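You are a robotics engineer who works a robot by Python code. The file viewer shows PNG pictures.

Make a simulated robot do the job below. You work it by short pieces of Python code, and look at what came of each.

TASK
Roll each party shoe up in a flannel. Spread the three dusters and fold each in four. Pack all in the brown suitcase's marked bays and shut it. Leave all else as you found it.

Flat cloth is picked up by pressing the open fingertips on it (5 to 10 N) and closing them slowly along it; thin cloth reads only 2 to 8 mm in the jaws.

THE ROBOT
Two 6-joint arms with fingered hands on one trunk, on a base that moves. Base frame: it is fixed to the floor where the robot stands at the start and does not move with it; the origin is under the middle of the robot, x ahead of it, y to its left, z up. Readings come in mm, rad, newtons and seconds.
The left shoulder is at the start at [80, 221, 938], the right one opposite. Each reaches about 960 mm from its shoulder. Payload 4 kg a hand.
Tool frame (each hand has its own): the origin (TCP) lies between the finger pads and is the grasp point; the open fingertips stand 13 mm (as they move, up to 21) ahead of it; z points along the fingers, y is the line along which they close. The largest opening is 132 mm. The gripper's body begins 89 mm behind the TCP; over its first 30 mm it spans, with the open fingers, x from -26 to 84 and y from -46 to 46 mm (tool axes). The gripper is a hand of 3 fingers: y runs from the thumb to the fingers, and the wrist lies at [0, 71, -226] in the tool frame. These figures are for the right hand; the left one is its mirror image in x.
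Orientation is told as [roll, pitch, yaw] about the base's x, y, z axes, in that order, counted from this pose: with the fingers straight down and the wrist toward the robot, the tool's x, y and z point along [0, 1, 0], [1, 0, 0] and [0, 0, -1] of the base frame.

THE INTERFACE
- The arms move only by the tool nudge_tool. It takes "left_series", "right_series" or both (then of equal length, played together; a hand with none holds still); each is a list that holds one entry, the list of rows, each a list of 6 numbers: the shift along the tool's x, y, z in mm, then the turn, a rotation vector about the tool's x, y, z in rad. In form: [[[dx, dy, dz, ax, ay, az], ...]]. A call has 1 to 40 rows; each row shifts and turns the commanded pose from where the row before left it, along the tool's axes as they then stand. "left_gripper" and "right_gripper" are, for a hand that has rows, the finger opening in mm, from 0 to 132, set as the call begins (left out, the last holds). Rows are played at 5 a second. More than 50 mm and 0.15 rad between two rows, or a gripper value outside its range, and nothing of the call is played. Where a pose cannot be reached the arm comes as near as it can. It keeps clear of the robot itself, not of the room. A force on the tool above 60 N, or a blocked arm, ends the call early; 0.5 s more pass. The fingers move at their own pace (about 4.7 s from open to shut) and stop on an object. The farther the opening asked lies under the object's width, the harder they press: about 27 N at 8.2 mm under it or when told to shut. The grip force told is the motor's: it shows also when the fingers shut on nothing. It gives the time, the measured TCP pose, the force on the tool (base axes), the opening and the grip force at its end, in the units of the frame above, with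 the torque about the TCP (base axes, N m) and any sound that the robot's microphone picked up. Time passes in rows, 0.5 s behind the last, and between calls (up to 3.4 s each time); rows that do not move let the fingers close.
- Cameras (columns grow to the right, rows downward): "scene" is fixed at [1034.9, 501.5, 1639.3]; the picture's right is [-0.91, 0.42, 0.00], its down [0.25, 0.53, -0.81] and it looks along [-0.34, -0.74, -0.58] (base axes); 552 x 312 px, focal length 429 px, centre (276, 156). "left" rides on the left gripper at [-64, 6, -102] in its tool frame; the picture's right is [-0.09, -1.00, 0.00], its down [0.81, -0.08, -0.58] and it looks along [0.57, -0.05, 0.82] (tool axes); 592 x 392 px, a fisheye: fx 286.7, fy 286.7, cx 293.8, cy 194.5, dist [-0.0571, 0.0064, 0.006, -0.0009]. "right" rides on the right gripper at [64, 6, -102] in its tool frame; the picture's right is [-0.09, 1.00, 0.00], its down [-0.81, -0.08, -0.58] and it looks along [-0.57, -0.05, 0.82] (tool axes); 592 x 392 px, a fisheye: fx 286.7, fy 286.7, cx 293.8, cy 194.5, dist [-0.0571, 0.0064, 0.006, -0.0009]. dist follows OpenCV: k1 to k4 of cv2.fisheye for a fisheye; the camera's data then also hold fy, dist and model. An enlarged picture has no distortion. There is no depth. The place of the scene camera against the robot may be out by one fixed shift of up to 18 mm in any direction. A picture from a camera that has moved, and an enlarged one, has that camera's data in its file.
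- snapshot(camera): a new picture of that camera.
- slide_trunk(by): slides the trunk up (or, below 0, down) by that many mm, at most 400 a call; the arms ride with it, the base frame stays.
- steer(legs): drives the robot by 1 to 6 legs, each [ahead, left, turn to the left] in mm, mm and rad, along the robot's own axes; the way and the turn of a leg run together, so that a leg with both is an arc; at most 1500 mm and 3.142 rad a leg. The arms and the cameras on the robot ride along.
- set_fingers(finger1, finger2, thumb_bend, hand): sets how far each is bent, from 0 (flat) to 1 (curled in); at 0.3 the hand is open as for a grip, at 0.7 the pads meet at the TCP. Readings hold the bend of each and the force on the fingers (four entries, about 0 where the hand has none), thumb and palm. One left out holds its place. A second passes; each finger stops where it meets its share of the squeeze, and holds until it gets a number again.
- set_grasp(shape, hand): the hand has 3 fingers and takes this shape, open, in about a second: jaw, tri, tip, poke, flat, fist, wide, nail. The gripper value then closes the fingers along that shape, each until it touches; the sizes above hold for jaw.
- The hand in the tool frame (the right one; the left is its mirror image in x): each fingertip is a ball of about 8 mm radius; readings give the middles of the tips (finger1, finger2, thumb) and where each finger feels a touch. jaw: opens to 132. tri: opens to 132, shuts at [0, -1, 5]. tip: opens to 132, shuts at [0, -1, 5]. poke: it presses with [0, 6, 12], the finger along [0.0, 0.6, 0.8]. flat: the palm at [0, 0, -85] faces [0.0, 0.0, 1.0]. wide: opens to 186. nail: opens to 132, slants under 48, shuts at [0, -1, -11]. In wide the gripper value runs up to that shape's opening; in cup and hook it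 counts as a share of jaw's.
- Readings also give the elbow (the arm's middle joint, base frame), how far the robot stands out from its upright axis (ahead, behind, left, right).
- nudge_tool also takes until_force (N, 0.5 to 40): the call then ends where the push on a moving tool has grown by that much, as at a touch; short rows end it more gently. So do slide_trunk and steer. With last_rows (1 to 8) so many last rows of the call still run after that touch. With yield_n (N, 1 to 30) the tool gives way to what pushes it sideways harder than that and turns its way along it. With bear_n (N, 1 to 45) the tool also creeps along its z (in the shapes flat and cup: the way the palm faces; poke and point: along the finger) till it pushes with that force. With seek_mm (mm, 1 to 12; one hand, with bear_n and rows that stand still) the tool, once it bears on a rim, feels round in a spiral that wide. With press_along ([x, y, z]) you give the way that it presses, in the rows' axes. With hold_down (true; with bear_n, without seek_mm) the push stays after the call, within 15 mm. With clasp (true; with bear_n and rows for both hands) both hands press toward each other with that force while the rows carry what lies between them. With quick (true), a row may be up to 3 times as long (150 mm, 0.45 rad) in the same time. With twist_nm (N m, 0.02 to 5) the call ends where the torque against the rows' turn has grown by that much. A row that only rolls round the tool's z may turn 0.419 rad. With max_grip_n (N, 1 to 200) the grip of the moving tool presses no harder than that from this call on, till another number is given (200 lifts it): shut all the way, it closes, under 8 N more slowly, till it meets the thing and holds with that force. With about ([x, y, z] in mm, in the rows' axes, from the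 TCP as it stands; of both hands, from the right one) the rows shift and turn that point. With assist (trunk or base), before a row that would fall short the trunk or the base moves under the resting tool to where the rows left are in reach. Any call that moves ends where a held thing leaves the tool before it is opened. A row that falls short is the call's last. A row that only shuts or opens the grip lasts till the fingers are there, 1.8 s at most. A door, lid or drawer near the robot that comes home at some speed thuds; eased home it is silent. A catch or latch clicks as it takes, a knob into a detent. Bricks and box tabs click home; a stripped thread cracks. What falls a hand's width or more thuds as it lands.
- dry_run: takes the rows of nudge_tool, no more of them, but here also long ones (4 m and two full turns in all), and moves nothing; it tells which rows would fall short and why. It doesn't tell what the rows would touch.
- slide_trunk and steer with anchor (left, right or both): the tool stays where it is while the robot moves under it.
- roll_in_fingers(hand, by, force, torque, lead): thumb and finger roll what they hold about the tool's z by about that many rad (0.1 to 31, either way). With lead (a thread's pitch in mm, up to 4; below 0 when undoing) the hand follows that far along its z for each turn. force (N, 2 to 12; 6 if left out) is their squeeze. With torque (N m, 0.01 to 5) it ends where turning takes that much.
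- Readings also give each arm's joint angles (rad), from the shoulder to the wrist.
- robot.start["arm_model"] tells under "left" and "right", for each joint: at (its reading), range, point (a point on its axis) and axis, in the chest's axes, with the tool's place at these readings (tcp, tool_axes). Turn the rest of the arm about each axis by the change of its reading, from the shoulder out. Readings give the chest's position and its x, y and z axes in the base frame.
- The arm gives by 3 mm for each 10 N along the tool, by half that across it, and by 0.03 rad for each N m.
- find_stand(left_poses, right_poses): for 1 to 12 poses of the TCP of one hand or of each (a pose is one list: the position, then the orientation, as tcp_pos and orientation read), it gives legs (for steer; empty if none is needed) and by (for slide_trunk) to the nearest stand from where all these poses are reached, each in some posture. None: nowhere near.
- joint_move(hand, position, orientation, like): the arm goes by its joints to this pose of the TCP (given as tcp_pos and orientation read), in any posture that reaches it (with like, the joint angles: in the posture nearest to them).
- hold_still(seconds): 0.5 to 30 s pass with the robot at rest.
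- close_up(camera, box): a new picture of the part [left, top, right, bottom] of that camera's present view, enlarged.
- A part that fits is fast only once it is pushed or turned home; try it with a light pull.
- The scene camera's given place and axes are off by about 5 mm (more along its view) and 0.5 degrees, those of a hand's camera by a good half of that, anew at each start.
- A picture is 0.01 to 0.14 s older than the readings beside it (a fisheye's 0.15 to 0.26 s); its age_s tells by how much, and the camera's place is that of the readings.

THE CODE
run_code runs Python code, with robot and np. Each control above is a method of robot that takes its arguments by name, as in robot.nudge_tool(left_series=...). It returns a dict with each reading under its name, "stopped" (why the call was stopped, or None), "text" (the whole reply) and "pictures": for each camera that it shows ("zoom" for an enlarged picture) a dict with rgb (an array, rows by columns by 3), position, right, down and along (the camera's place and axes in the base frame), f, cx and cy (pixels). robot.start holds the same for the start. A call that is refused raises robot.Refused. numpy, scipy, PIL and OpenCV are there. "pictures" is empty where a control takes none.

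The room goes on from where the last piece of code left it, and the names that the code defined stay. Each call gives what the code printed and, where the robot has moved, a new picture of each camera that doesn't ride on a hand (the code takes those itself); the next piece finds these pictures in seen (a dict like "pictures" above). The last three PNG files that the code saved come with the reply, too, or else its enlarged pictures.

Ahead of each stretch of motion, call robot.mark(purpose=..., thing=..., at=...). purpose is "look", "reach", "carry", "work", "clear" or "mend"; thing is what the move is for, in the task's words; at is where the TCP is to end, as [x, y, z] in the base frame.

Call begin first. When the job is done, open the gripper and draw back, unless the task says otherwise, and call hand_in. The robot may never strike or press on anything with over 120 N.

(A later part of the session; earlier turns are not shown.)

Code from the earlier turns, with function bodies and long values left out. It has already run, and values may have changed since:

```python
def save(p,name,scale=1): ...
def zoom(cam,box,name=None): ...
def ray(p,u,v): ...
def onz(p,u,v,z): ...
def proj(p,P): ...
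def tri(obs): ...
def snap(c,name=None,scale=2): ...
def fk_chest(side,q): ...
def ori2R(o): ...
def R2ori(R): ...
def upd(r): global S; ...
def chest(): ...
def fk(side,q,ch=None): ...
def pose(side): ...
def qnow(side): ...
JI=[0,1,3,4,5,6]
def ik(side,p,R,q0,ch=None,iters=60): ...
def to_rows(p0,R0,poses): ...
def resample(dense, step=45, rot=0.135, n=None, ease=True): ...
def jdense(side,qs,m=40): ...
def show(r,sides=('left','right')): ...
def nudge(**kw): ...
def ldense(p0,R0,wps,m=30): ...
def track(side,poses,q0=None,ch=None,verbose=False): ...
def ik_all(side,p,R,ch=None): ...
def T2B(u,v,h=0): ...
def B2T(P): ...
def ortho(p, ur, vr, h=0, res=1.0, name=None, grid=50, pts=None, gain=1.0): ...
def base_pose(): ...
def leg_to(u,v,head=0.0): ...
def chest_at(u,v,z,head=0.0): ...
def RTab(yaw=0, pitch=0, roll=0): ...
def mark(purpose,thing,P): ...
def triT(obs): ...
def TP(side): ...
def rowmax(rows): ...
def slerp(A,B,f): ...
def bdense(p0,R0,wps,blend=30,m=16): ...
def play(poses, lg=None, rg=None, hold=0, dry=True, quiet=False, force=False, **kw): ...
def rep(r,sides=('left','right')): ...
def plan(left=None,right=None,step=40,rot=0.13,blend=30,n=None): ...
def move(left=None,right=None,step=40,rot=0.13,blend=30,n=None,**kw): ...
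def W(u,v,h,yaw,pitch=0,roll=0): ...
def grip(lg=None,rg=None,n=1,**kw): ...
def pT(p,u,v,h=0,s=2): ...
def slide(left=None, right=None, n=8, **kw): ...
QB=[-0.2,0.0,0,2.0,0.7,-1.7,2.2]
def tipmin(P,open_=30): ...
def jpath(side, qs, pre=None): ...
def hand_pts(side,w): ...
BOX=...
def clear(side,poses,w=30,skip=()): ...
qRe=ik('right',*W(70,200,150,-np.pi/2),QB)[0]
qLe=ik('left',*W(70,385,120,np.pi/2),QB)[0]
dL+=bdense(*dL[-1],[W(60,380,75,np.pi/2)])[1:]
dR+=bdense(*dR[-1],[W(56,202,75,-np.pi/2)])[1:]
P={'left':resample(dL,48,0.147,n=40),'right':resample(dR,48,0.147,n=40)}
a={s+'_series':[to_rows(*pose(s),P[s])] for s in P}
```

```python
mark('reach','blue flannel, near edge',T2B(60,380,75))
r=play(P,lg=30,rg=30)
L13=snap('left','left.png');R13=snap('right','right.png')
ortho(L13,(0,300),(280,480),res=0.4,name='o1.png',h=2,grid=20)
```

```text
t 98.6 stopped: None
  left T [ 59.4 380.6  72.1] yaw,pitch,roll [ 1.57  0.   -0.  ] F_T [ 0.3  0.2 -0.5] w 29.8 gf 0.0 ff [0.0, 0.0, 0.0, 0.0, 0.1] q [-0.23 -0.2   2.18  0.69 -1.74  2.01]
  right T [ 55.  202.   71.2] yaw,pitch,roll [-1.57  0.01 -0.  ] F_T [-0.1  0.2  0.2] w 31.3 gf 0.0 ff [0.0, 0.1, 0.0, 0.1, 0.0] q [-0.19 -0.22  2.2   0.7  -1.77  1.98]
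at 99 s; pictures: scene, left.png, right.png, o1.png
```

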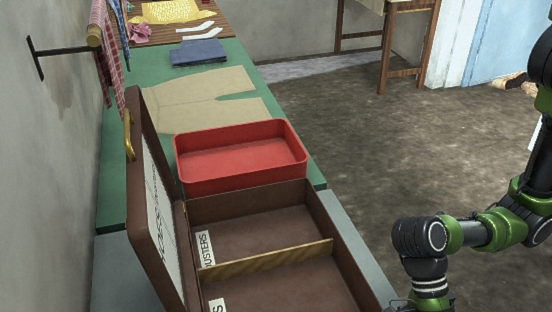

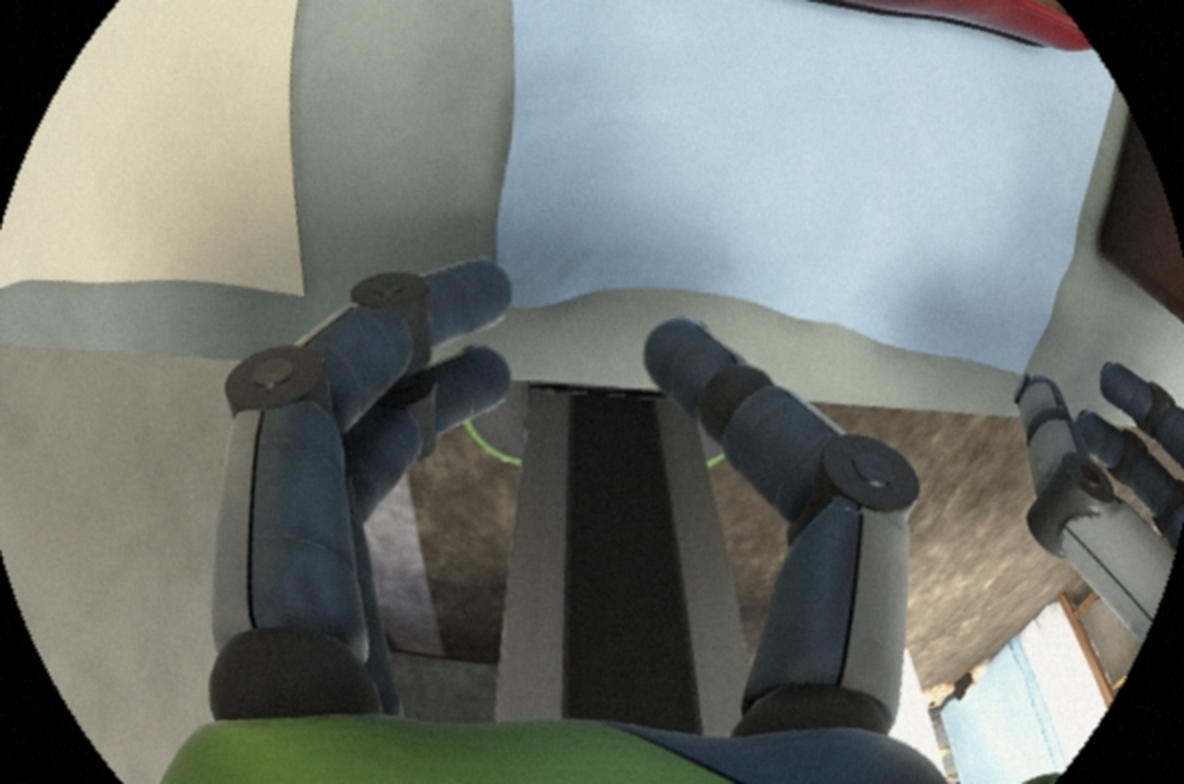

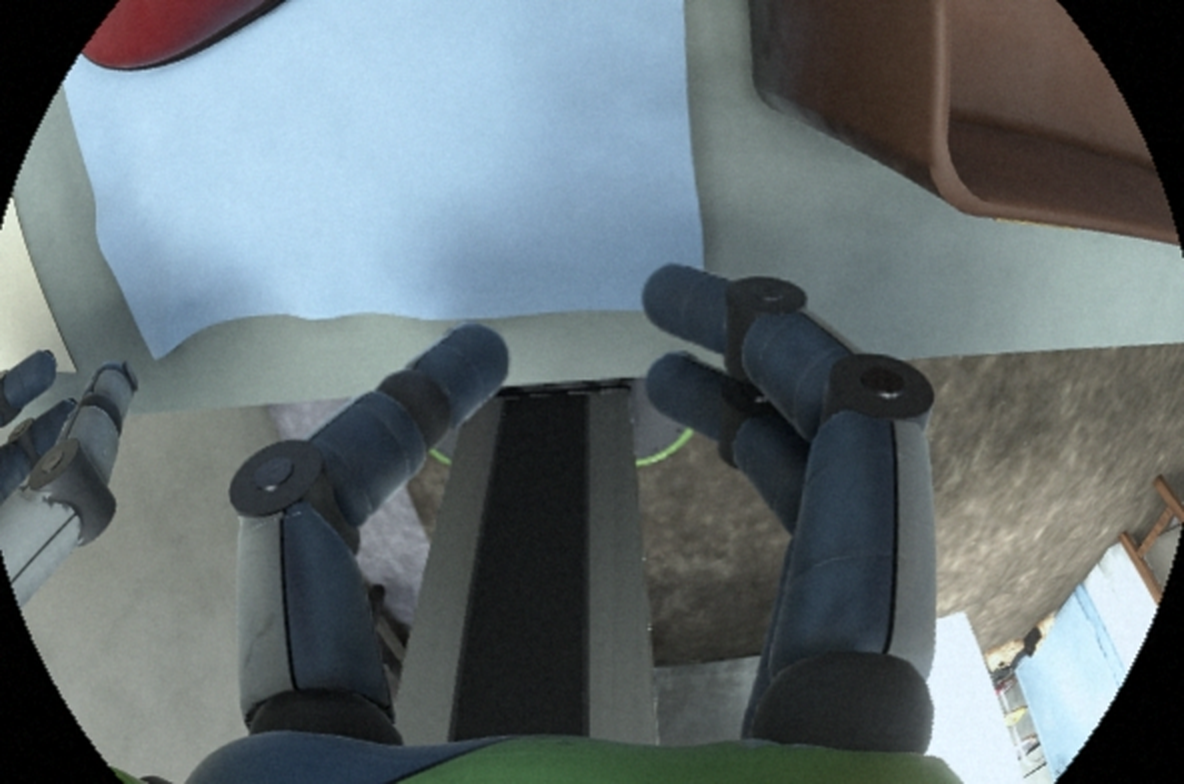

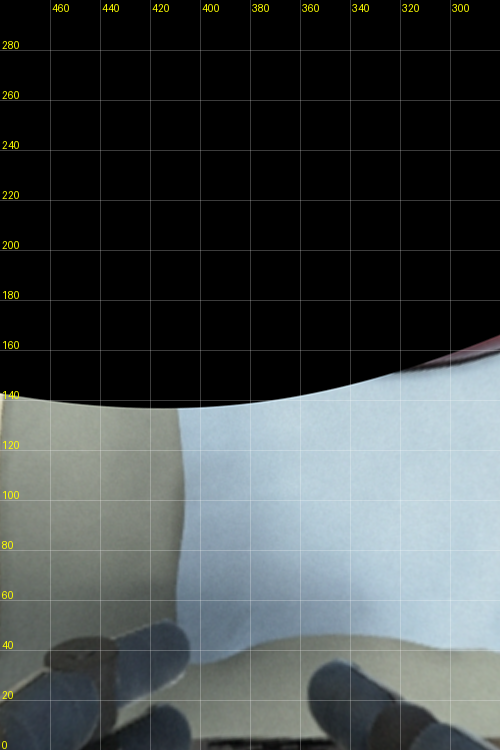

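```python
print('L edge',[pT(L13,*x,2) for x in [(498,250),(515,306),(560,303),(600,290),(680,290),(750,303),(900,345),(1025,373)]])
print('R edge',[pT(R13,*x,2) for x in [(703,255),(640,311),(540,313),(470,319),(350,315),(250,317),(158,359)]])
print('shoe',[pT(L13,*x,3) for x in [(815,2),(950,22),(1040,46)]],[pT(R13,*x,3) for x in [(130,70),(200,50),(285,2)]])
print('case corner',pT(R13,775,110,0), pT(R13,940,100,104),pT(R13,1050,223,104))
```

```text
L edge [array([ 55.3, 409.2,   2. ]), array([ 35.2, 402.9,   2. ]), array([ 37.5, 387.8,   2. ]), array([ 43.5, 375. ,   2. ]), array([ 46.2, 348.3,   2. ]), array([ 44.3, 322.9,   2. ]), array([ 35.3, 254.5,   2. ]), array([ 30.7, 170. ,   2. ])]
R edge [array([ 47. , 164.7,   2. ]), array([ 27.9, 186.3,   2. ]), array([ 30.3, 219.9,   2. ]), array([ 30.6, 244.3,   2. ]), array([ 38. , 288.8,   2. ]), array([ 43.8, 333.7,   2. ]), array([ 32.4, 398.9,   2. ])]
shoe [array([151. , 320.5,   3. ]), array([161.9, 269.8,   3. ]), array([171.1, 224.7,   3. ])] [array([156.2, 359.9,   3. ]), array([149.4, 323.4,   3. ]), array([153.4, 286.5,   3. ])]
case corner [ 95.3 140.   -0. ] [113.  148.9 104. ] [ 96.  121.6 104. ]
at 99 s; pictures: none, as the robot has not moved
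```

```python
HP=np.pi/2
def pinch(sides,opening=30,inward=15,bear=6,n=6,gmax=12,vec=None):
    a={}
    for s in sides: a[s+'_series']=[[[0.]*6]*5]; a[s+'_gripper']=opening
    r=nudge(**a,bear_n=bear)
    a={}
    for s in sides:
        d=(vec or {}).get(s,(0,-inward,0))
        a[s+'_series']=[[[d[0]/n,d[1]/n,0.,0.,0.,0.]]*n+[[0.]*6]*3]; a[s+'_gripper']=0
    r=nudge(**a,bear_n=bear,max_grip_n=gmax); rep(r,sides)
    for s in sides: print(' ',s,r[s+'_fingertips'])
    return r
r=move(left=[W(49,376,17,HP)],right=[W(34,199,17,-HP)],step=16)
mark('work','blue flannel, near edge',T2B(49,361,15))
r=pinch(['left','right'])
L13=snap('left','left.png');R13=snap('right','right.png')
```

```text
t 100.1 stopped: None
  left T [ 48.6 376.5  17.5] yaw,pitch,roll [ 1.57  0.   -0.  ] F_T [ 1.3  0.2 -0.8] w 29.8 gf 0.1 ff [0.1, 0.0, 0.0, 0.0, 0.1] q [-0.26 -0.26  2.07  0.67 -1.6   1.92]
  right T [ 33.8 199.1  16.6] yaw,pitch,roll [-1.57 -0.    0.  ] F_T [ 0.3  0.1 -0.1] w 31.3 gf 0.0 ff [0.1, 0.1, 0.0, 0.0, 0.0] q [-0.19 -0.31  2.11  0.68 -1.62  1.86]
t 103.7 stopped: None
  left T [ 49.3 360.6  15.5] yaw,pitch,roll [ 1.57 -0.   -0.  ] F_T [0.4 0.3 6. ] w 0.0 gf 11.5 ff [0.1, 0.0, 0.0, 0.1, 2.3] q [-0.31 -0.25  2.05  0.66 -1.56  1.96]
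  right T [ 33.3 213.8  14.8] yaw,pitch,roll [-1.57 -0.    0.  ] F_T [0.8 0.  3.6] w 0.0 gf 12.4 ff [0.0, 0.0, 0.0, 0.1, 0.0] q [-0.25 -0.31  2.1   0.67 -1.58  1.9 ]
  > left_mean force: [0.61, 0.93, 7.0]
  > left_touch: [-, -, [3.2, -3.6, 12.7]]
  > right_mean force: [0.38, -0.05, 6.3]
  left [[-12.5, 11.6, 5.9], [12.0, 4.7, 5.4], [-0.2, -5.0, 5.5]]
  right [[12.6, 6.7, 4.9], [-12.0, 1.8, 3.3], [-0.1, -4.1, 2.8]]
at 104 s; pictures: scene, left.png, right.png
```

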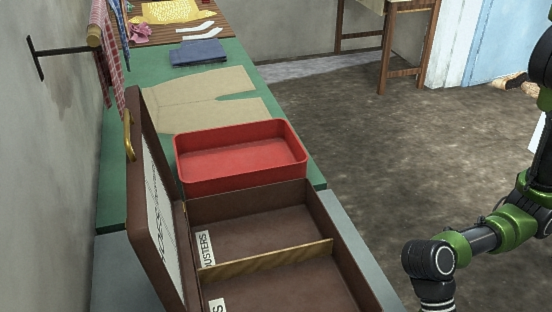

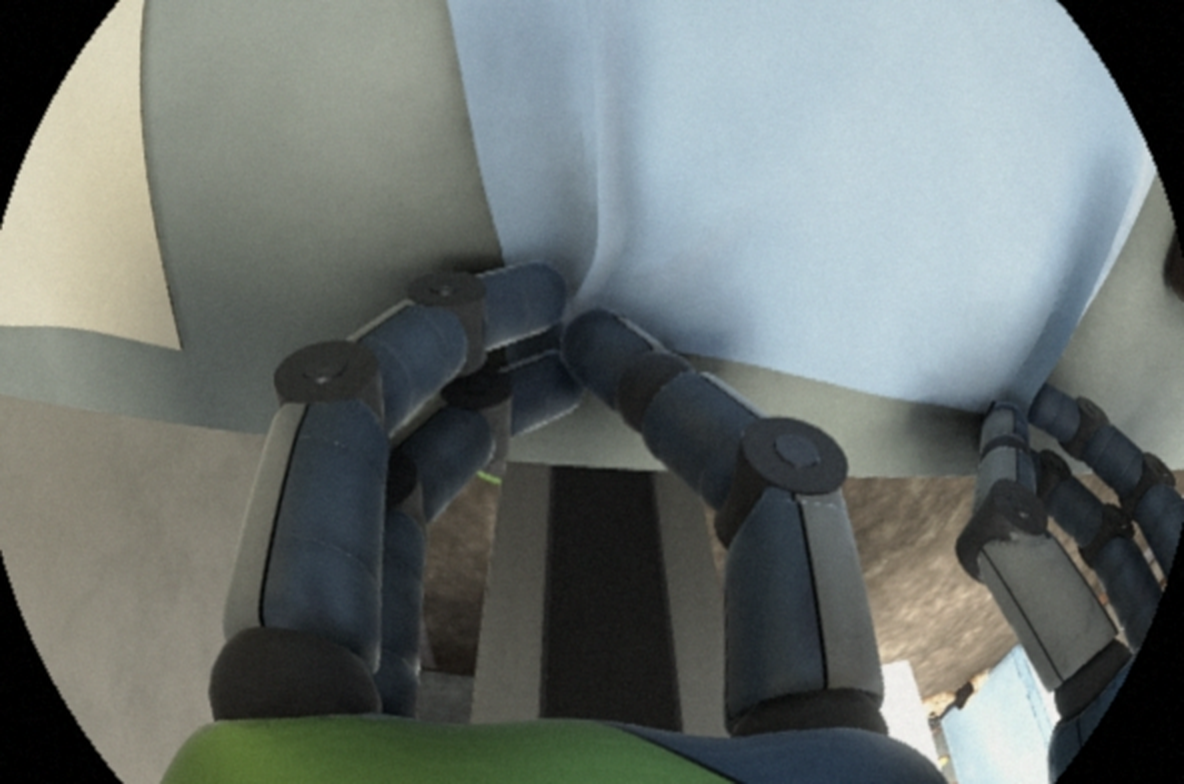

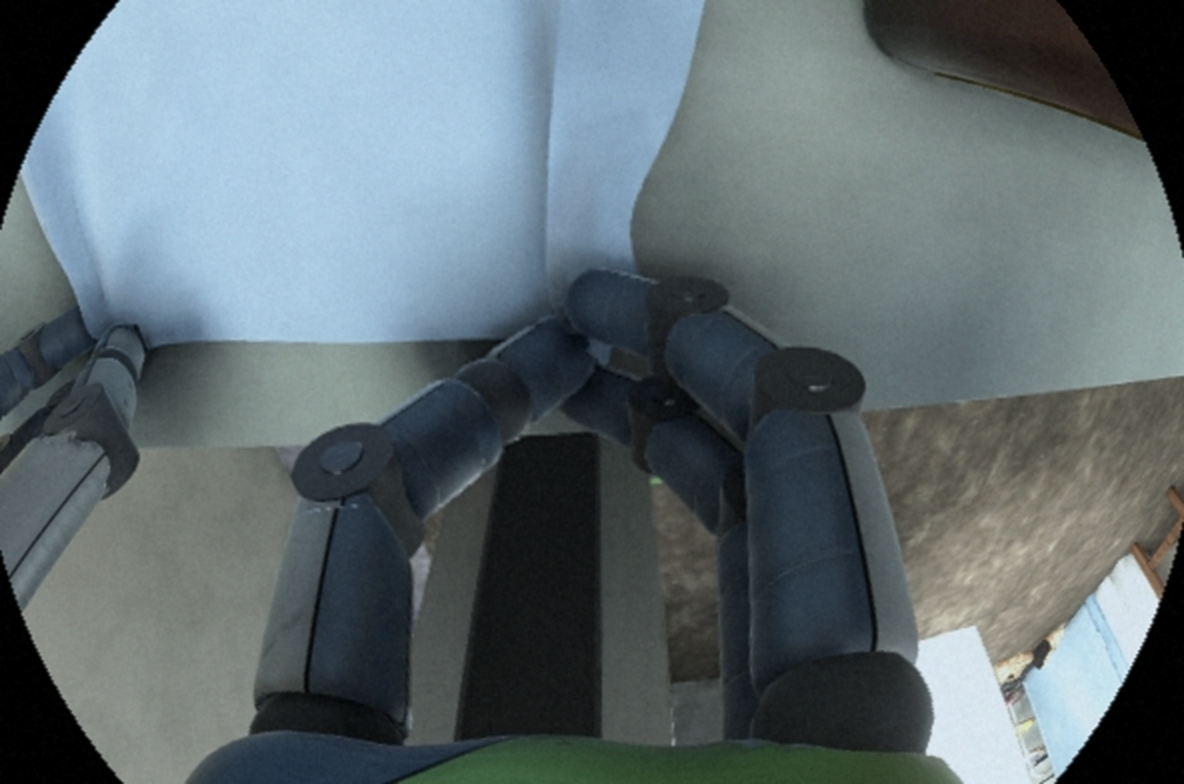

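```python
mark('work','blue flannel over the shoe',T2B(228,368,45))
r=move(left=[W(52,361,35,HP),W(72,362,62,HP)],right=[W(37,214,36,-HP),W(60,216,68,-HP)],step=14)
print(r['left_fingertips'],r['right_fingertips'])
L13=snap('left','left.png');R13=snap('right','right.png')
```

```text
t 105.5 stopped: None
  left T [ 71.5 362.6  59.2] yaw,pitch,roll [ 1.57 -0.    0.  ] F_T [-0.   0.7 -0.8] w 0.0 gf 12.0 ff [0.0, 0.0, 0.0, 0.0, 0.0] q [-0.29 -0.17  2.12  0.66 -1.68  2.03]
  right T [ 60.5 216.6  66.2] yaw,pitch,roll [-1.57 -0.    0.  ] F_T [ 0.1  0.4 -0.4] w 0.0 gf 12.0 ff [0.0, 0.1, 0.0, 0.0, 0.1] q [-0.24 -0.2   2.17  0.69 -1.73  2.  ]
[[-12.4, 10.1, 5.2], [11.9, 2.6, 4.5], [0.3, -3.2, 3.5]] [[12.6, 6.7, 4.9], [-12.0, 1.8, 3.3], [-0.1, -4.1, 2.8]]
at 106 s; pictures: scene, left.png, right.png
```

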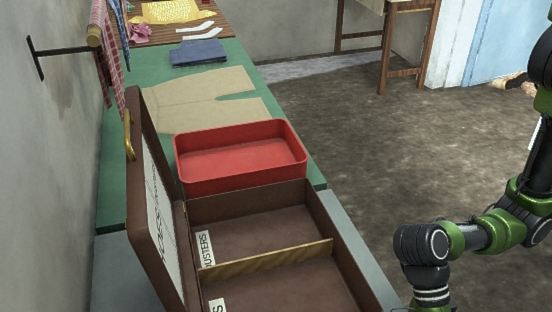

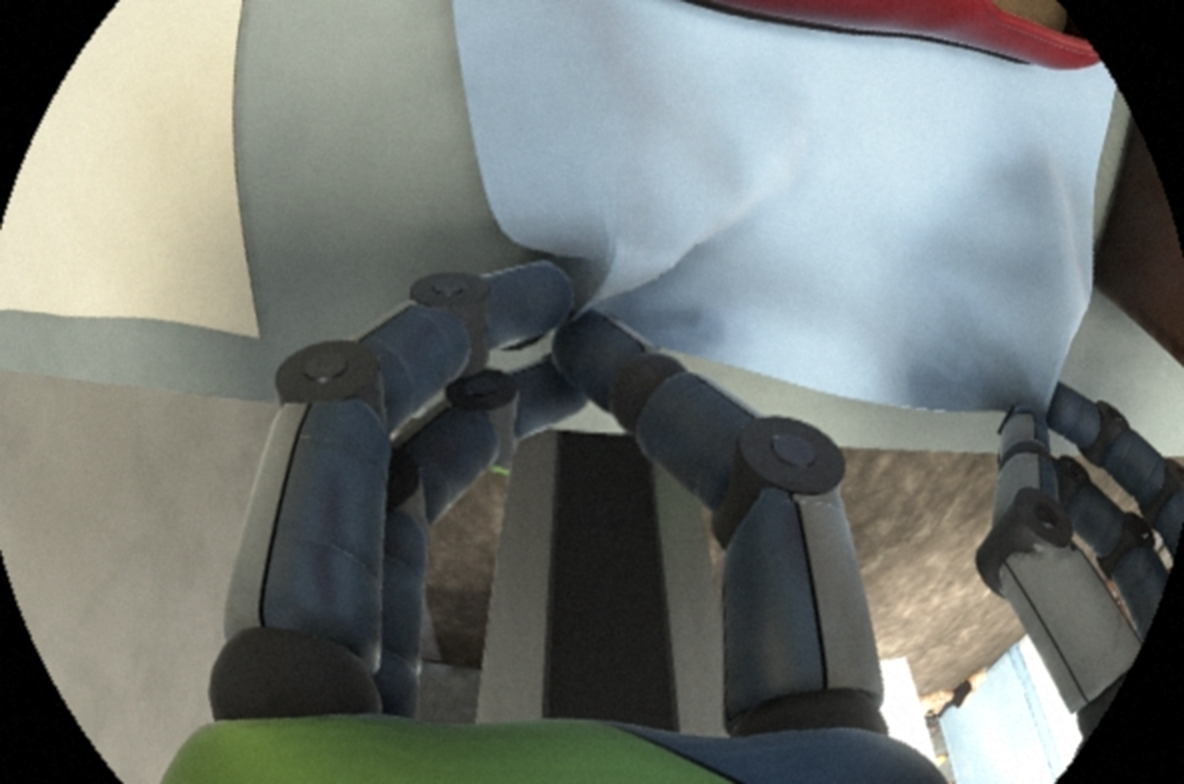

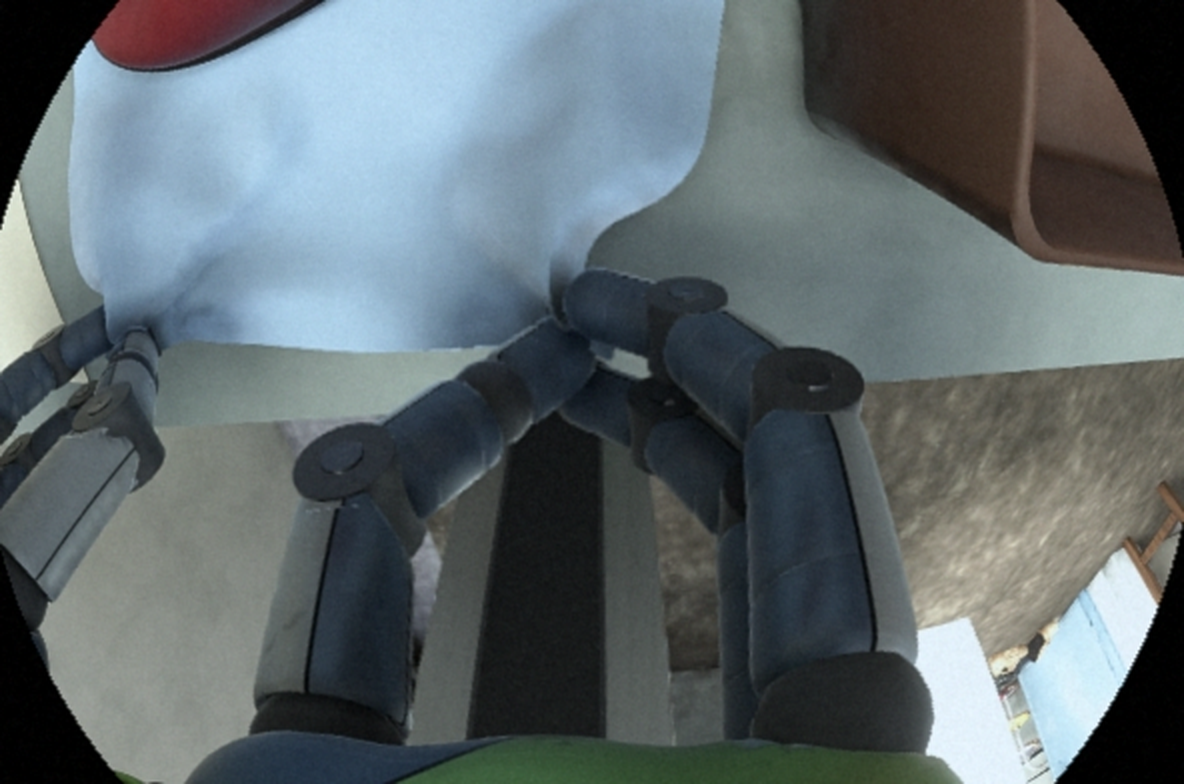

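```python
wl=[W(108,364,92,HP,0.08),W(165,366,100,HP,0.25),W(208,367,76,HP,0.45),W(224,367,52,HP,0.6)]
wr=[W(105,219,102,-HP,0.08),W(170,221,108,-HP,0.25),W(216,222,82,-HP,0.45),W(234,222,56,-HP,0.6)]
P=plan(wl,wr,step=18); print(clear('right',P['right'],0))
r=play(P)
L13=snap('left','left.png');R13=snap('right','right.png')
```

```text
{'wallL': (16.0, 12), 'wallF': (17.8, 1), 'lid': (15.7, 12)}
t 108.9 stopped: None
  left T [224.1 366.6  50.6] yaw,pitch,roll [1.57 0.6  0.  ] F_T [ 1.1  1.2 -0.6] w 0.0 gf 12.3 ff [0.0, 0.1, 0.0, 0.0, 0.1] q [-0.14  0.58  0.99  0.83 -1.91  2.09]
  right T [234.4 220.3  55.2] yaw,pitch,roll [-1.58  0.6   0.  ] F_T [ 0.4 -0.1  0.2] w 0.0 gf 12.0 ff [0.1, 0.0, 0.0, 0.0, 0.0] q [-0.12  0.61  0.95  0.82 -1.92  2.07]
at 109 s; pictures: scene, left.png, right.png
```

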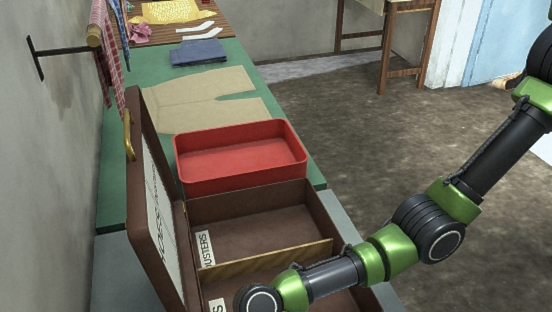

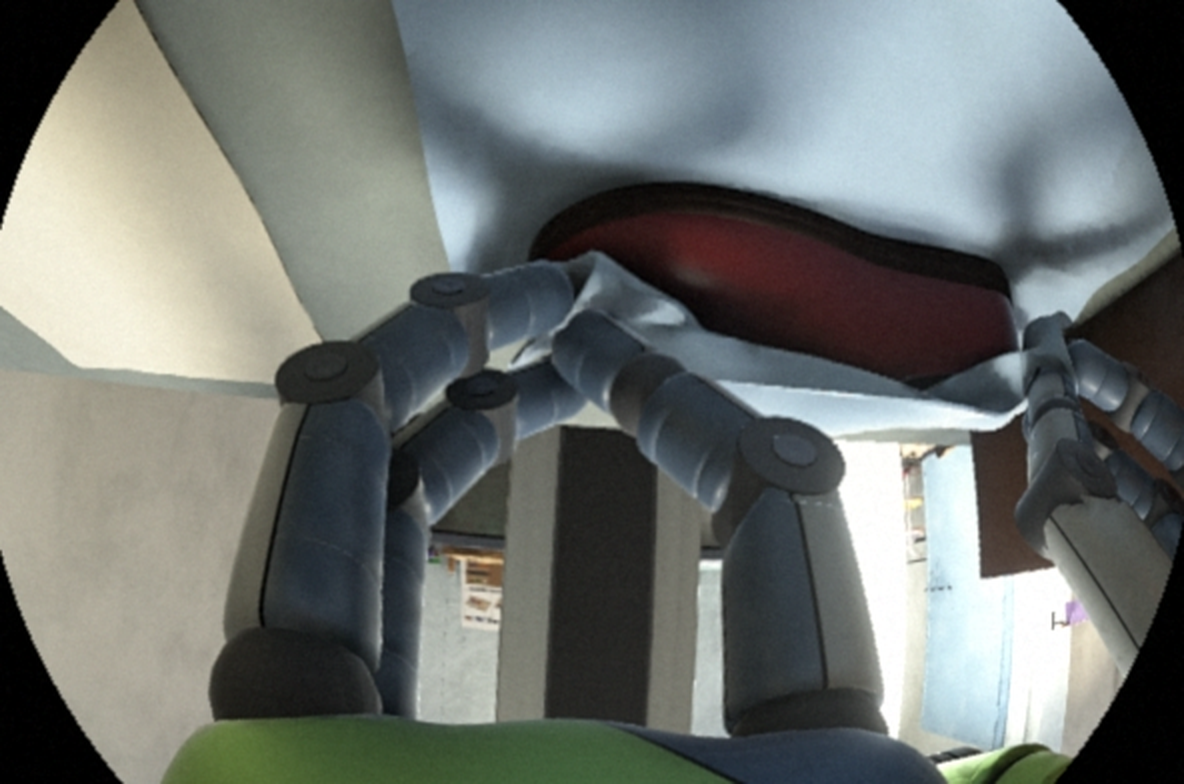

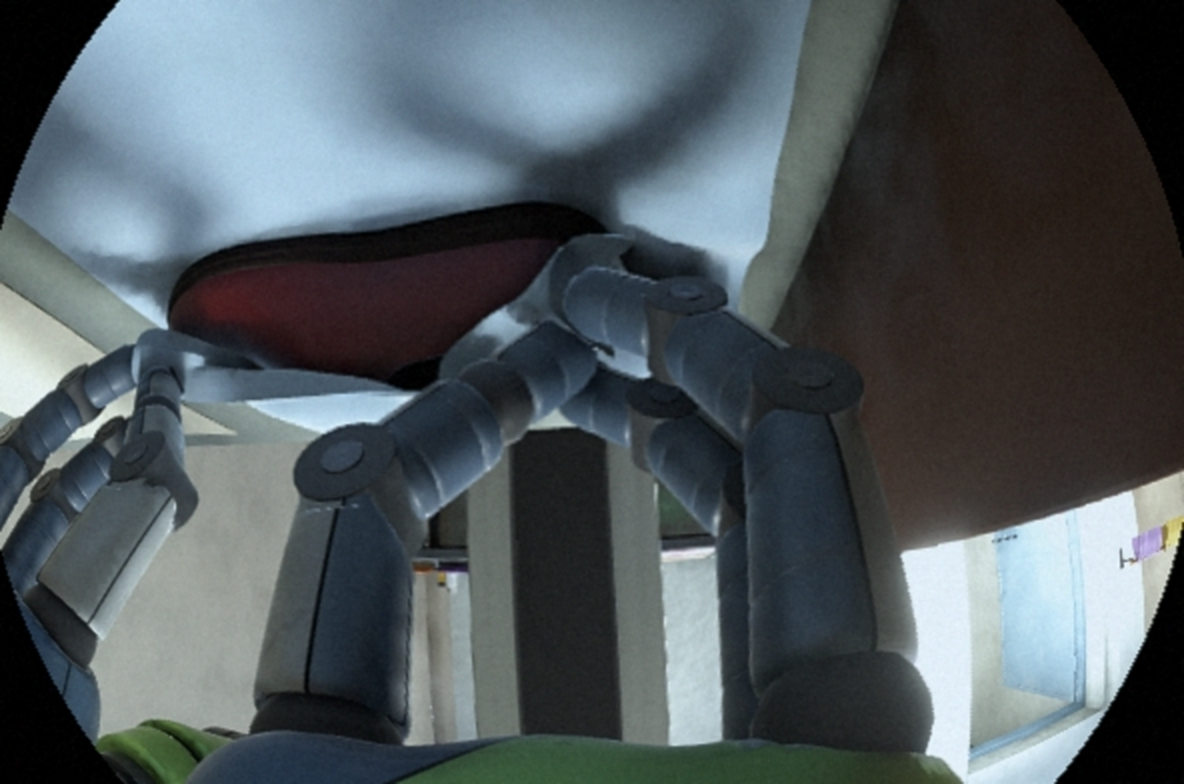

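```python
print([pT(L13,*x,3) for x in [(580,196),(680,181),(800,202),(870,236),(990,260)]],[pT(R13,*x,3) for x in [(230,246),(370,229),(530,201),(590,217)]])
print('edge mid',triT([(L13,900/2,395/2),(R13,330/2,395/2)]))
zoom('left',[260,100,440,240],'z1.png');zoom('right',[190,70,390,240],'z2.png')
```

```text
[array([220.2, 371. ,   3. ]), array([230.3, 346.9,   3. ]), array([229.8, 314.2,   3. ]), array([221.7, 287.8,   3. ]), array([225. , 239.5,   3. ])] [array([230.5, 330.7,   3. ]), array([222.9, 281.6,   3. ]), array([224.2, 233.6,   3. ]), array([214.1, 218.1,   3. ])]
edge mid (array([221.4, 287.9,  52.4]), array([0.8, 0.8]))
at 109 s; pictures: z1.png, z2.png
```

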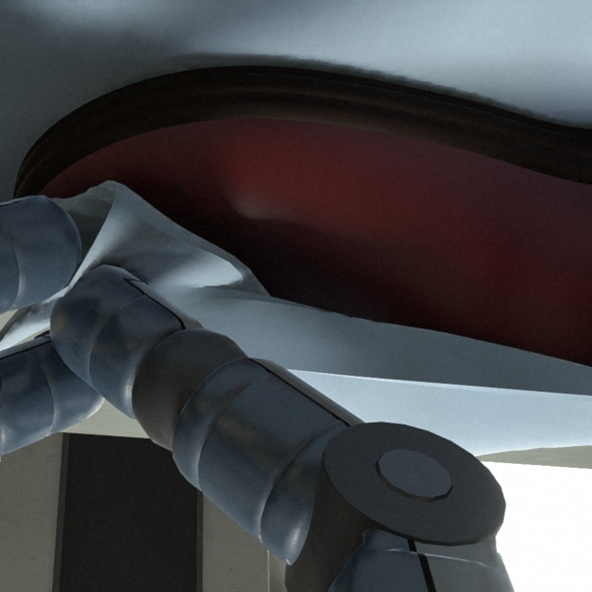

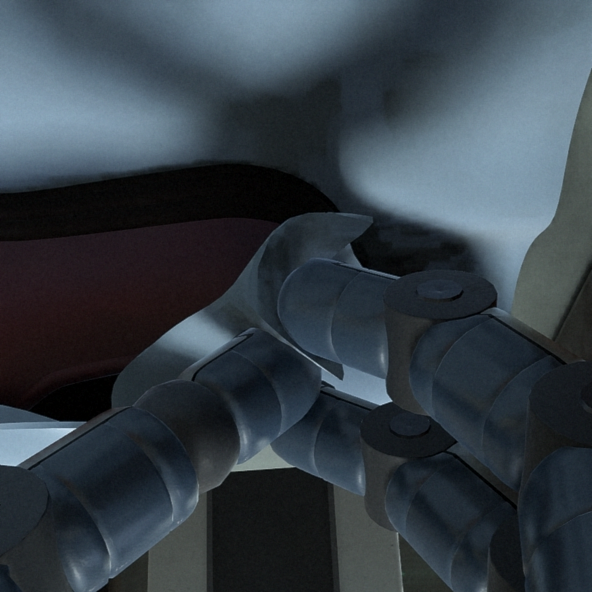

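```python
r=move(left=[W(240,367,40,HP,0.7)],right=[W(246,222,40,-HP,0.7)],step=7)
mark('clear','blue flannel',T2B(300,372,90))
r=grip(lg=32,rg=32,n=3)
wl=[W(262,369,62,HP,0.5),W(330,376,85,HP,0.1),W(352,376,75,HP,0)]
wr=[W(268,222,62,-HP,0.5),W(330,222,85,-HP,0.1),W(350,222,75,-HP,0)]
P=plan(wl,wr,step=25); print(clear('right',P['right'],32))
r=play(P)
L14=snap('left','left.png');R14=snap('right','right.png')
```

```text
t 110.8 stopped: None
  left T [240.4 367.9  40. ] yaw,pitch,roll [ 1.58  0.7  -0.  ] F_T [1.6 0.2 1.1] w 0.0 gf 12.4 ff [0.0, 0.0, 0.1, 0.1, 0.1] q [-0.13  0.76  0.6   0.82 -1.84  1.99]
  right T [246.6 222.2  40. ] yaw,pitch,roll [-1.58  0.7   0.  ] F_T [ 0.2 -0.7  1.1] w 0.0 gf 11.9 ff [0.0, 0.0, 0.0, 0.0, 0.1] q [-0.12  0.8   0.52  0.81 -1.83  1.96]
t 112.1 stopped: None
  left T [240.2 368.1  39.5] yaw,pitch,roll [ 1.58  0.7  -0.  ] F_T [ 2.   1.  -0.1] w 33.0 gf 0.1 ff [0.0, 0.0, 0.0, 0.0, 0.0] q [-0.13  0.76  0.6   0.82 -1.84  1.99]
  right T [246.  222.   40.1] yaw,pitch,roll [-1.58  0.7   0.  ] F_T [ 0.7 -0.8 -0.2] w 32.6 gf 0.0 ff [0.0, 0.0, 0.1, 0.0, 0.1] q [-0.12  0.79  0.54  0.81 -1.83  1.97]
  > left_mean force: [1.91, 0.61, 0.33]
  > right_mean force: [0.5, -0.85, 0.39]
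{'wallL': (11.1, 0), 'lid': (-10.2, 0)}
t 114.7 stopped: None
  left T [350.8 376.   76. ] yaw,pitch,roll [ 1.57  0.   -0.  ] F_T [ 0.7  0.3 -1.3] w 32.8 gf 0.1 ff [0.0, 0.1, 0.0, 0.1, 0.0] q [-0.13  0.57  1.2   0.7  -1.64  1.79]
  right T [350.2 222.6  74.7] yaw,pitch,roll [-1.57  0.    0.  ] F_T [-0.2  0.2 -0.1] w 32.6 gf 0.0 ff [0.0, 0.0, 0.0, 0.1, 0.0] q [-0.13  0.56  1.2   0.69 -1.64  1.79]
at 115 s; pictures: scene, left.png, right.png
```

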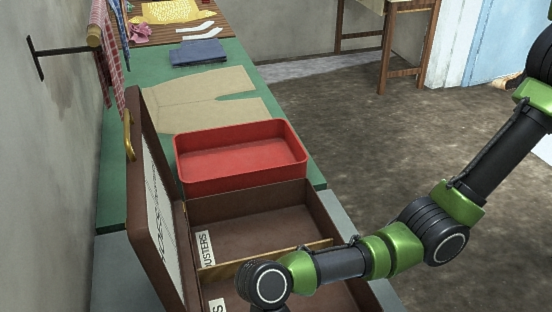

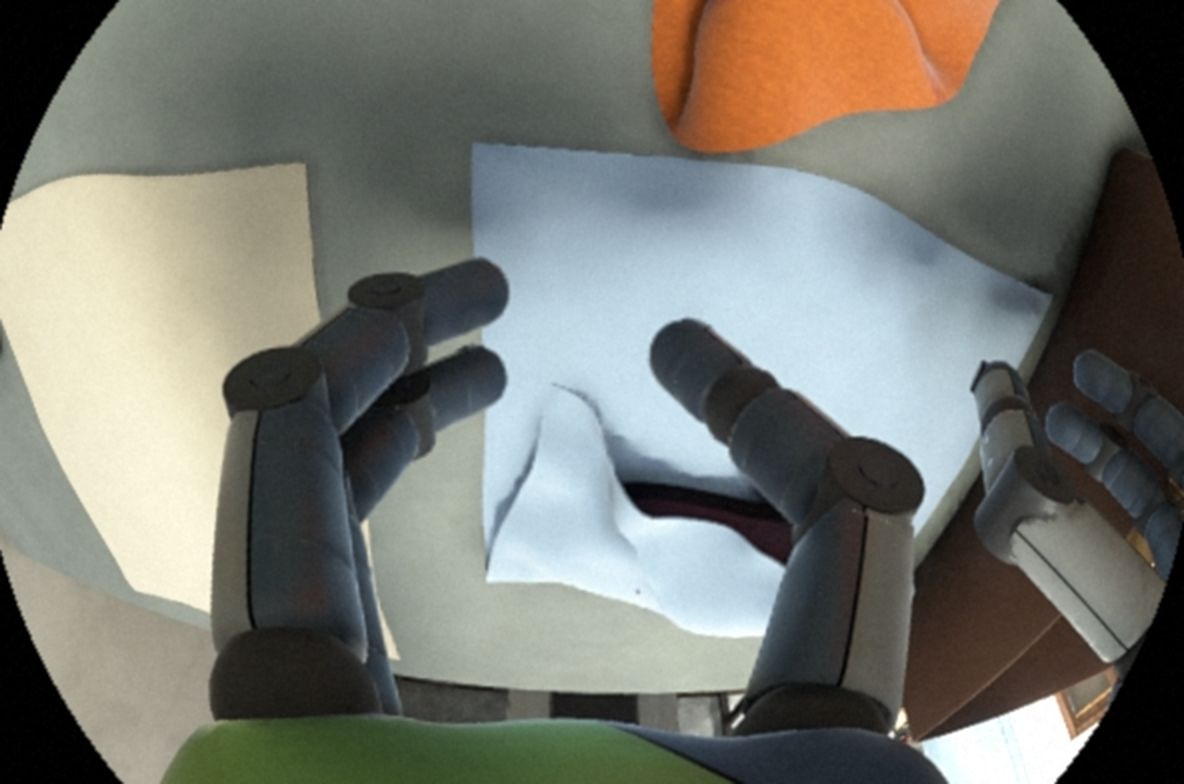

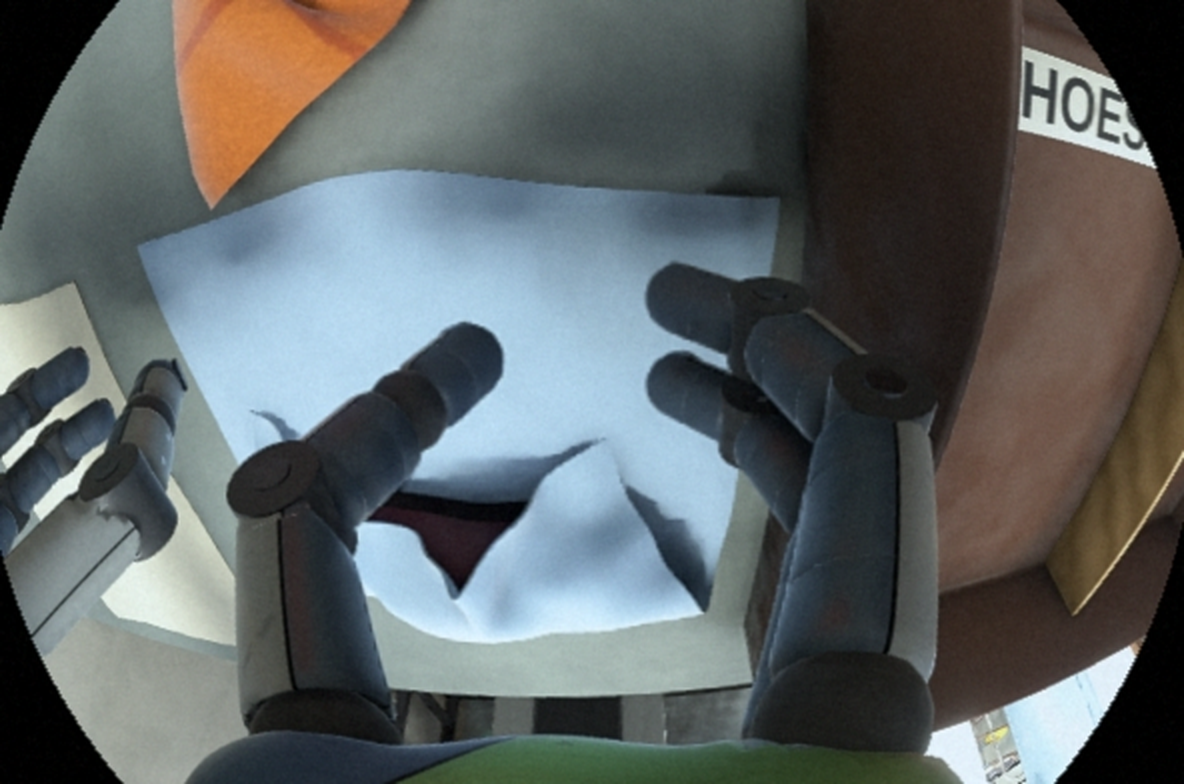

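```python
print('L',[pT(L14,*x,2) for x in [(472,144),(560,149),(640,154),(800,170),(1050,294)]],'side',pT(L14,475,230,2),pT(L14,487,582,3))
print('R',[pT(R14,*x,2) for x in [(779,198),(680,193),(590,187),(400,170),(138,246)]],'side',pT(R14,772,270,2),pT(R14,708,612,3))
print('shoe',pT(L14,640,483,3),pT(L14,770,503,3),pT(R14,500,503,3),'flap corners',pT(L14,553,384,4),pT(R14,604,438,4))
print('orange',pT(L14,720,153,5),pT(R14,212,208,5))
print('wall',pT(R14,805,150,0),pT(R14,806,10,0),pT(R14,1000,250,104))
```

```text
L [array([381.1, 414.7,   2. ]), array([380.7, 387.2,   2. ]), array([381.5, 362.6,   2. ]), array([384.7, 309.7,   2. ]), array([362.4, 167.4,   2. ])] side [351.8 413.1   2. ] [163.1 412.7   3. ]
R [array([360.6, 159. ,   2. ]), array([363.2, 192. ,   2. ]), array([367.1, 220.1,   2. ]), array([381.5, 279.7,   2. ]), array([380.9, 408.3,   2. ])] side [334.5 160.5   2. ] [128.9 173.9   3. ]
shoe [245.2 344.    3. ] [235.2 280.4   3. ] [233.1 272.6   3. ] flap corners [294.3 383.8   4. ] [267.9 223.7   4. ]
orange [385.9 338.3   5. ] [386.  356.8   5. ]
wall [377.  149.4  -0. ] [425.2 148.   -0. ] [384.3 150.3 104. ]
at 115 s; pictures: none, as the robot has not moved
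```

```python
mark('reach','blue flannel, far edge',T2B(376,386,15))
P=plan([W(375,386,17,HP)],[W(360,217,17,-HP)],step=16); print(clear('right',P['right'],30))
r=play(P,lg=30,rg=30)
mark('work','blue flannel, far edge',T2B(376,376,15))
r=pinch(['left','right'],vec={'left':(0,-10),'right':(0,-19)})
r=move(left=[W(372,376,36,HP),W(352,376,66,HP,-0.15)],right=[W(357,236,36,-HP),W(338,236,66,-HP,-0.15)],step=14)
print(r['left_fingertips'],r['right_fingertips'])
L14=snap('left','left.png');R14=snap('right','right.png')
```

```text
{'wallL': (6.5, 5), 'lid': (17.0, 5)}
t 116.3 stopped: None
  left T [375.5 385.4  16.1] yaw,pitch,roll [ 1.57  0.   -0.  ] F_T [ 0.7 -0.1 -0.8] w 28.6 gf 0.1 ff [0.0, 0.0, 0.0, 0.1, 0.0] q [-0.1   0.66  0.86  0.7  -1.47  1.62]
  right T [360.1 216.8  17.4] yaw,pitch,roll [-1.57 -0.   -0.  ] F_T [0.1 0.  0. ] w 31.1 gf 0.2 ff [0.0, 0.1, 0.0, 0.0, 0.0] q [-0.12  0.6   0.98  0.69 -1.5   1.66]
t 120.3 stopped: None
  left T [375.  375.5  13.8] yaw,pitch,roll [ 1.57  0.   -0.  ] F_T [0.9 0.  1.9] w 0.0 gf 12.2 ff [0.1, 0.0, 0.0, 0.1, 0.0] q [-0.12  0.67  0.84  0.7  -1.44  1.62]
  right T [360.4 235.9  12.3] yaw,pitch,roll [-1.57 -0.   -0.  ] F_T [-1.1 -1.   7. ] w 7.1 gf 12.0 ff [0.0, 0.0, 0.1, 0.0, 0.0] q [-0.15  0.61  0.93  0.69 -1.45  1.67]
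  > left_mean force: [1.02, 0.75, 4.95]
  > right_mean force: [-0.85, -1.15, 7.07]
  left [[-12.0, 1.1, 3.8], [12.1, 2.0, 4.3], [0.8, -5.3, 1.7]]
  right [[11.6, 4.3, 3.4], [-11.8, 8.0, 3.5], [0.5, -6.9, 0.9]]
t 122.2 stopped: None
  left T [352.4 375.8  64.6] yaw,pitch,roll [ 1.58 -0.15  0.01] F_T [ 0.5  0.2 -1.5] w 0.0 gf 7.0 ff [0.0, 0.0, 0.0, 0.0, 0.0] q [-0.14  0.47  1.32  0.66 -1.54  1.72]
  right T [337.8 235.9  62.9] yaw,pitch,roll [-1.57 -0.15  0.  ] F_T [-0.4  0.4 -0.3] w 3.2 gf 12.0 ff [0.0, 0.0, 0.1, 0.0, 0.1] q [-0.16  0.43  1.37  0.66 -1.53  1.74]
[[-12.1, 2.1, 3.8], [12.1, 2.0, 4.3], [-0.2, -4.2, 2.2]] [[11.8, 2.8, 3.5], [-11.8, 6.4, 3.7], [0.3, -6.1, 0.8]]
at 122 s; pictures: scene, left.png, right.png
```

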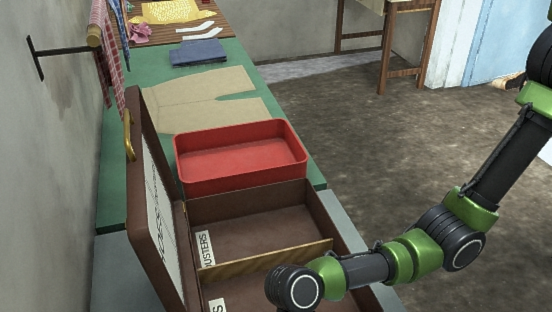

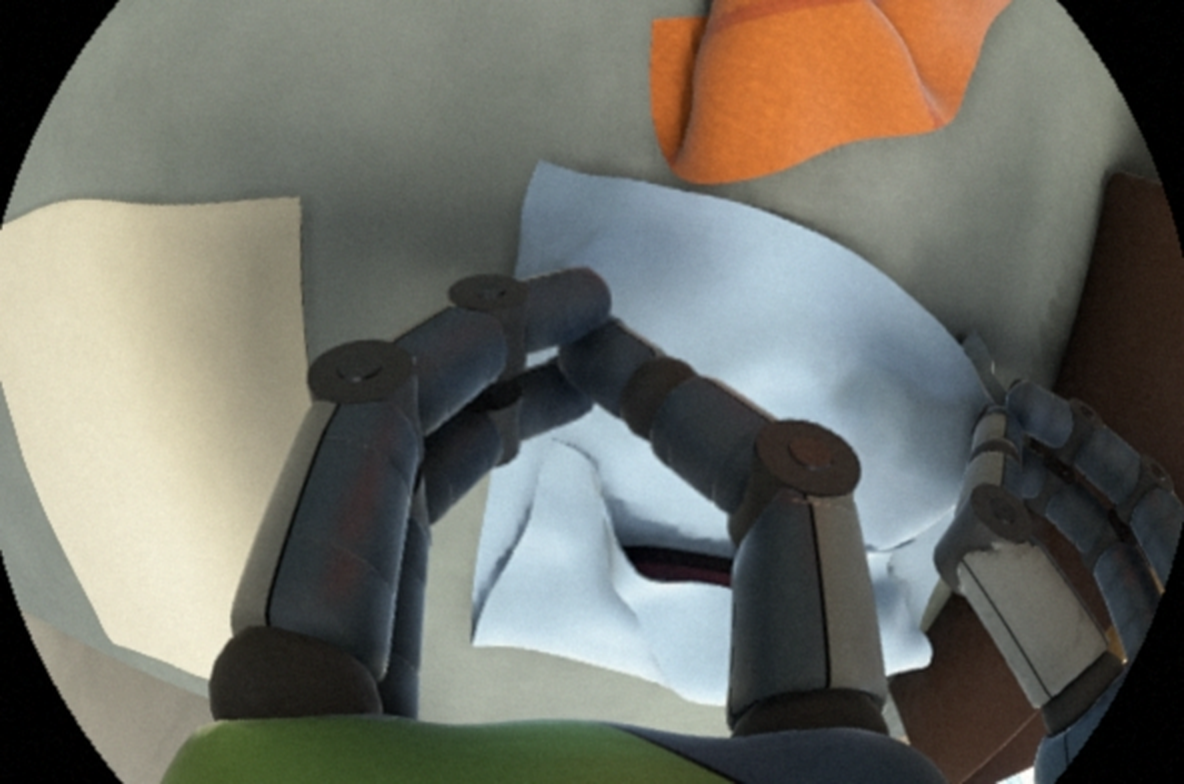

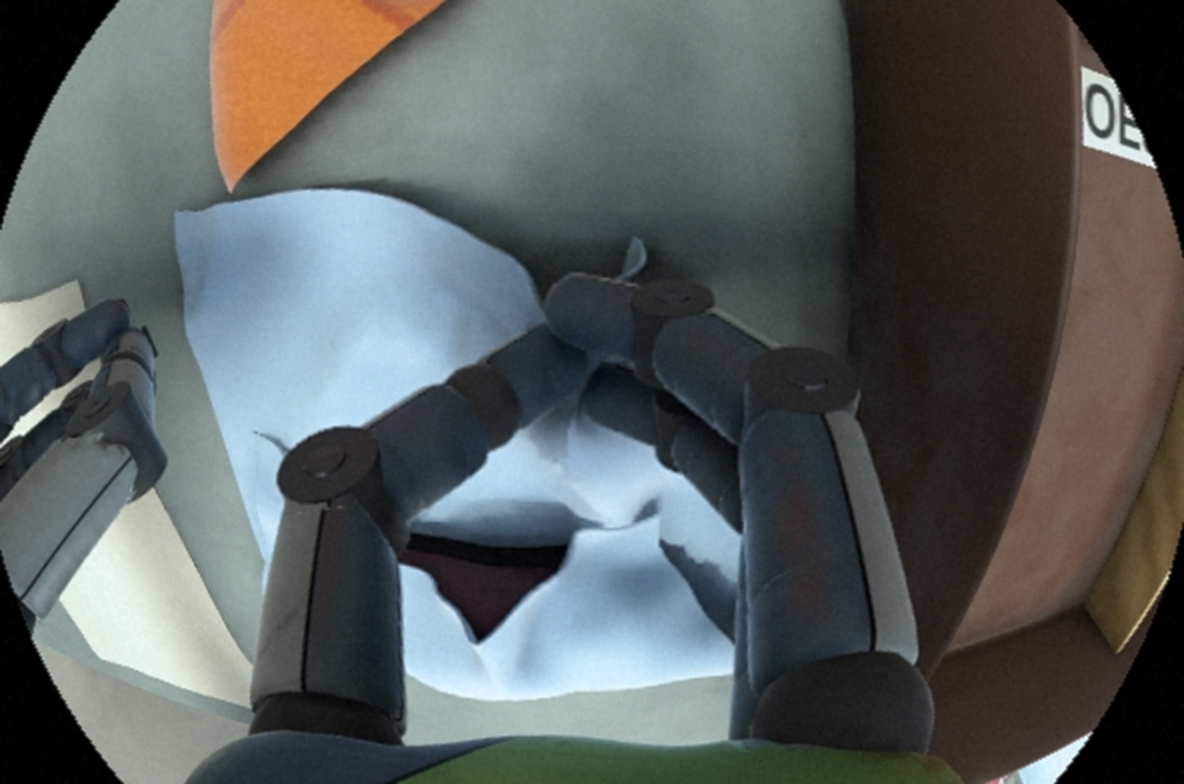

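```python
mark('mend','blue flannel, far edge',T2B(368,358,15))
r=move(left=[W(368,362,50,HP)],right=[W(354,238,26,-HP)],step=9,lg=38,n=7)
L14=snap('left','left.png');R14=snap('right','right.png')
ortho(L14,(260,430),(240,460),res=0.3,name='o1.png',h=2,grid=20)
```

```text
t 124.5 stopped: None
  left T [367.4 361.8  50.6] yaw,pitch,roll [ 1.57 -0.   -0.  ] F_T [ 0.6  0.7 -0.9] w 37.1 gf 0.1 ff [0.0, 0.1, 0.1, 0.1, 0.0] q [-0.15  0.62  1.03  0.69 -1.54  1.73]
  right T [354.3 238.   26.5] yaw,pitch,roll [-1.57 -0.    0.  ] F_T [-0.1  0.3  0.9] w 3.4 gf 11.9 ff [0.0, 0.1, 0.1, 0.0, 0.0] q [-0.15  0.58  1.02  0.69 -1.5   1.71]
at 125 s; pictures: scene, left.png, right.png, o1.png
```

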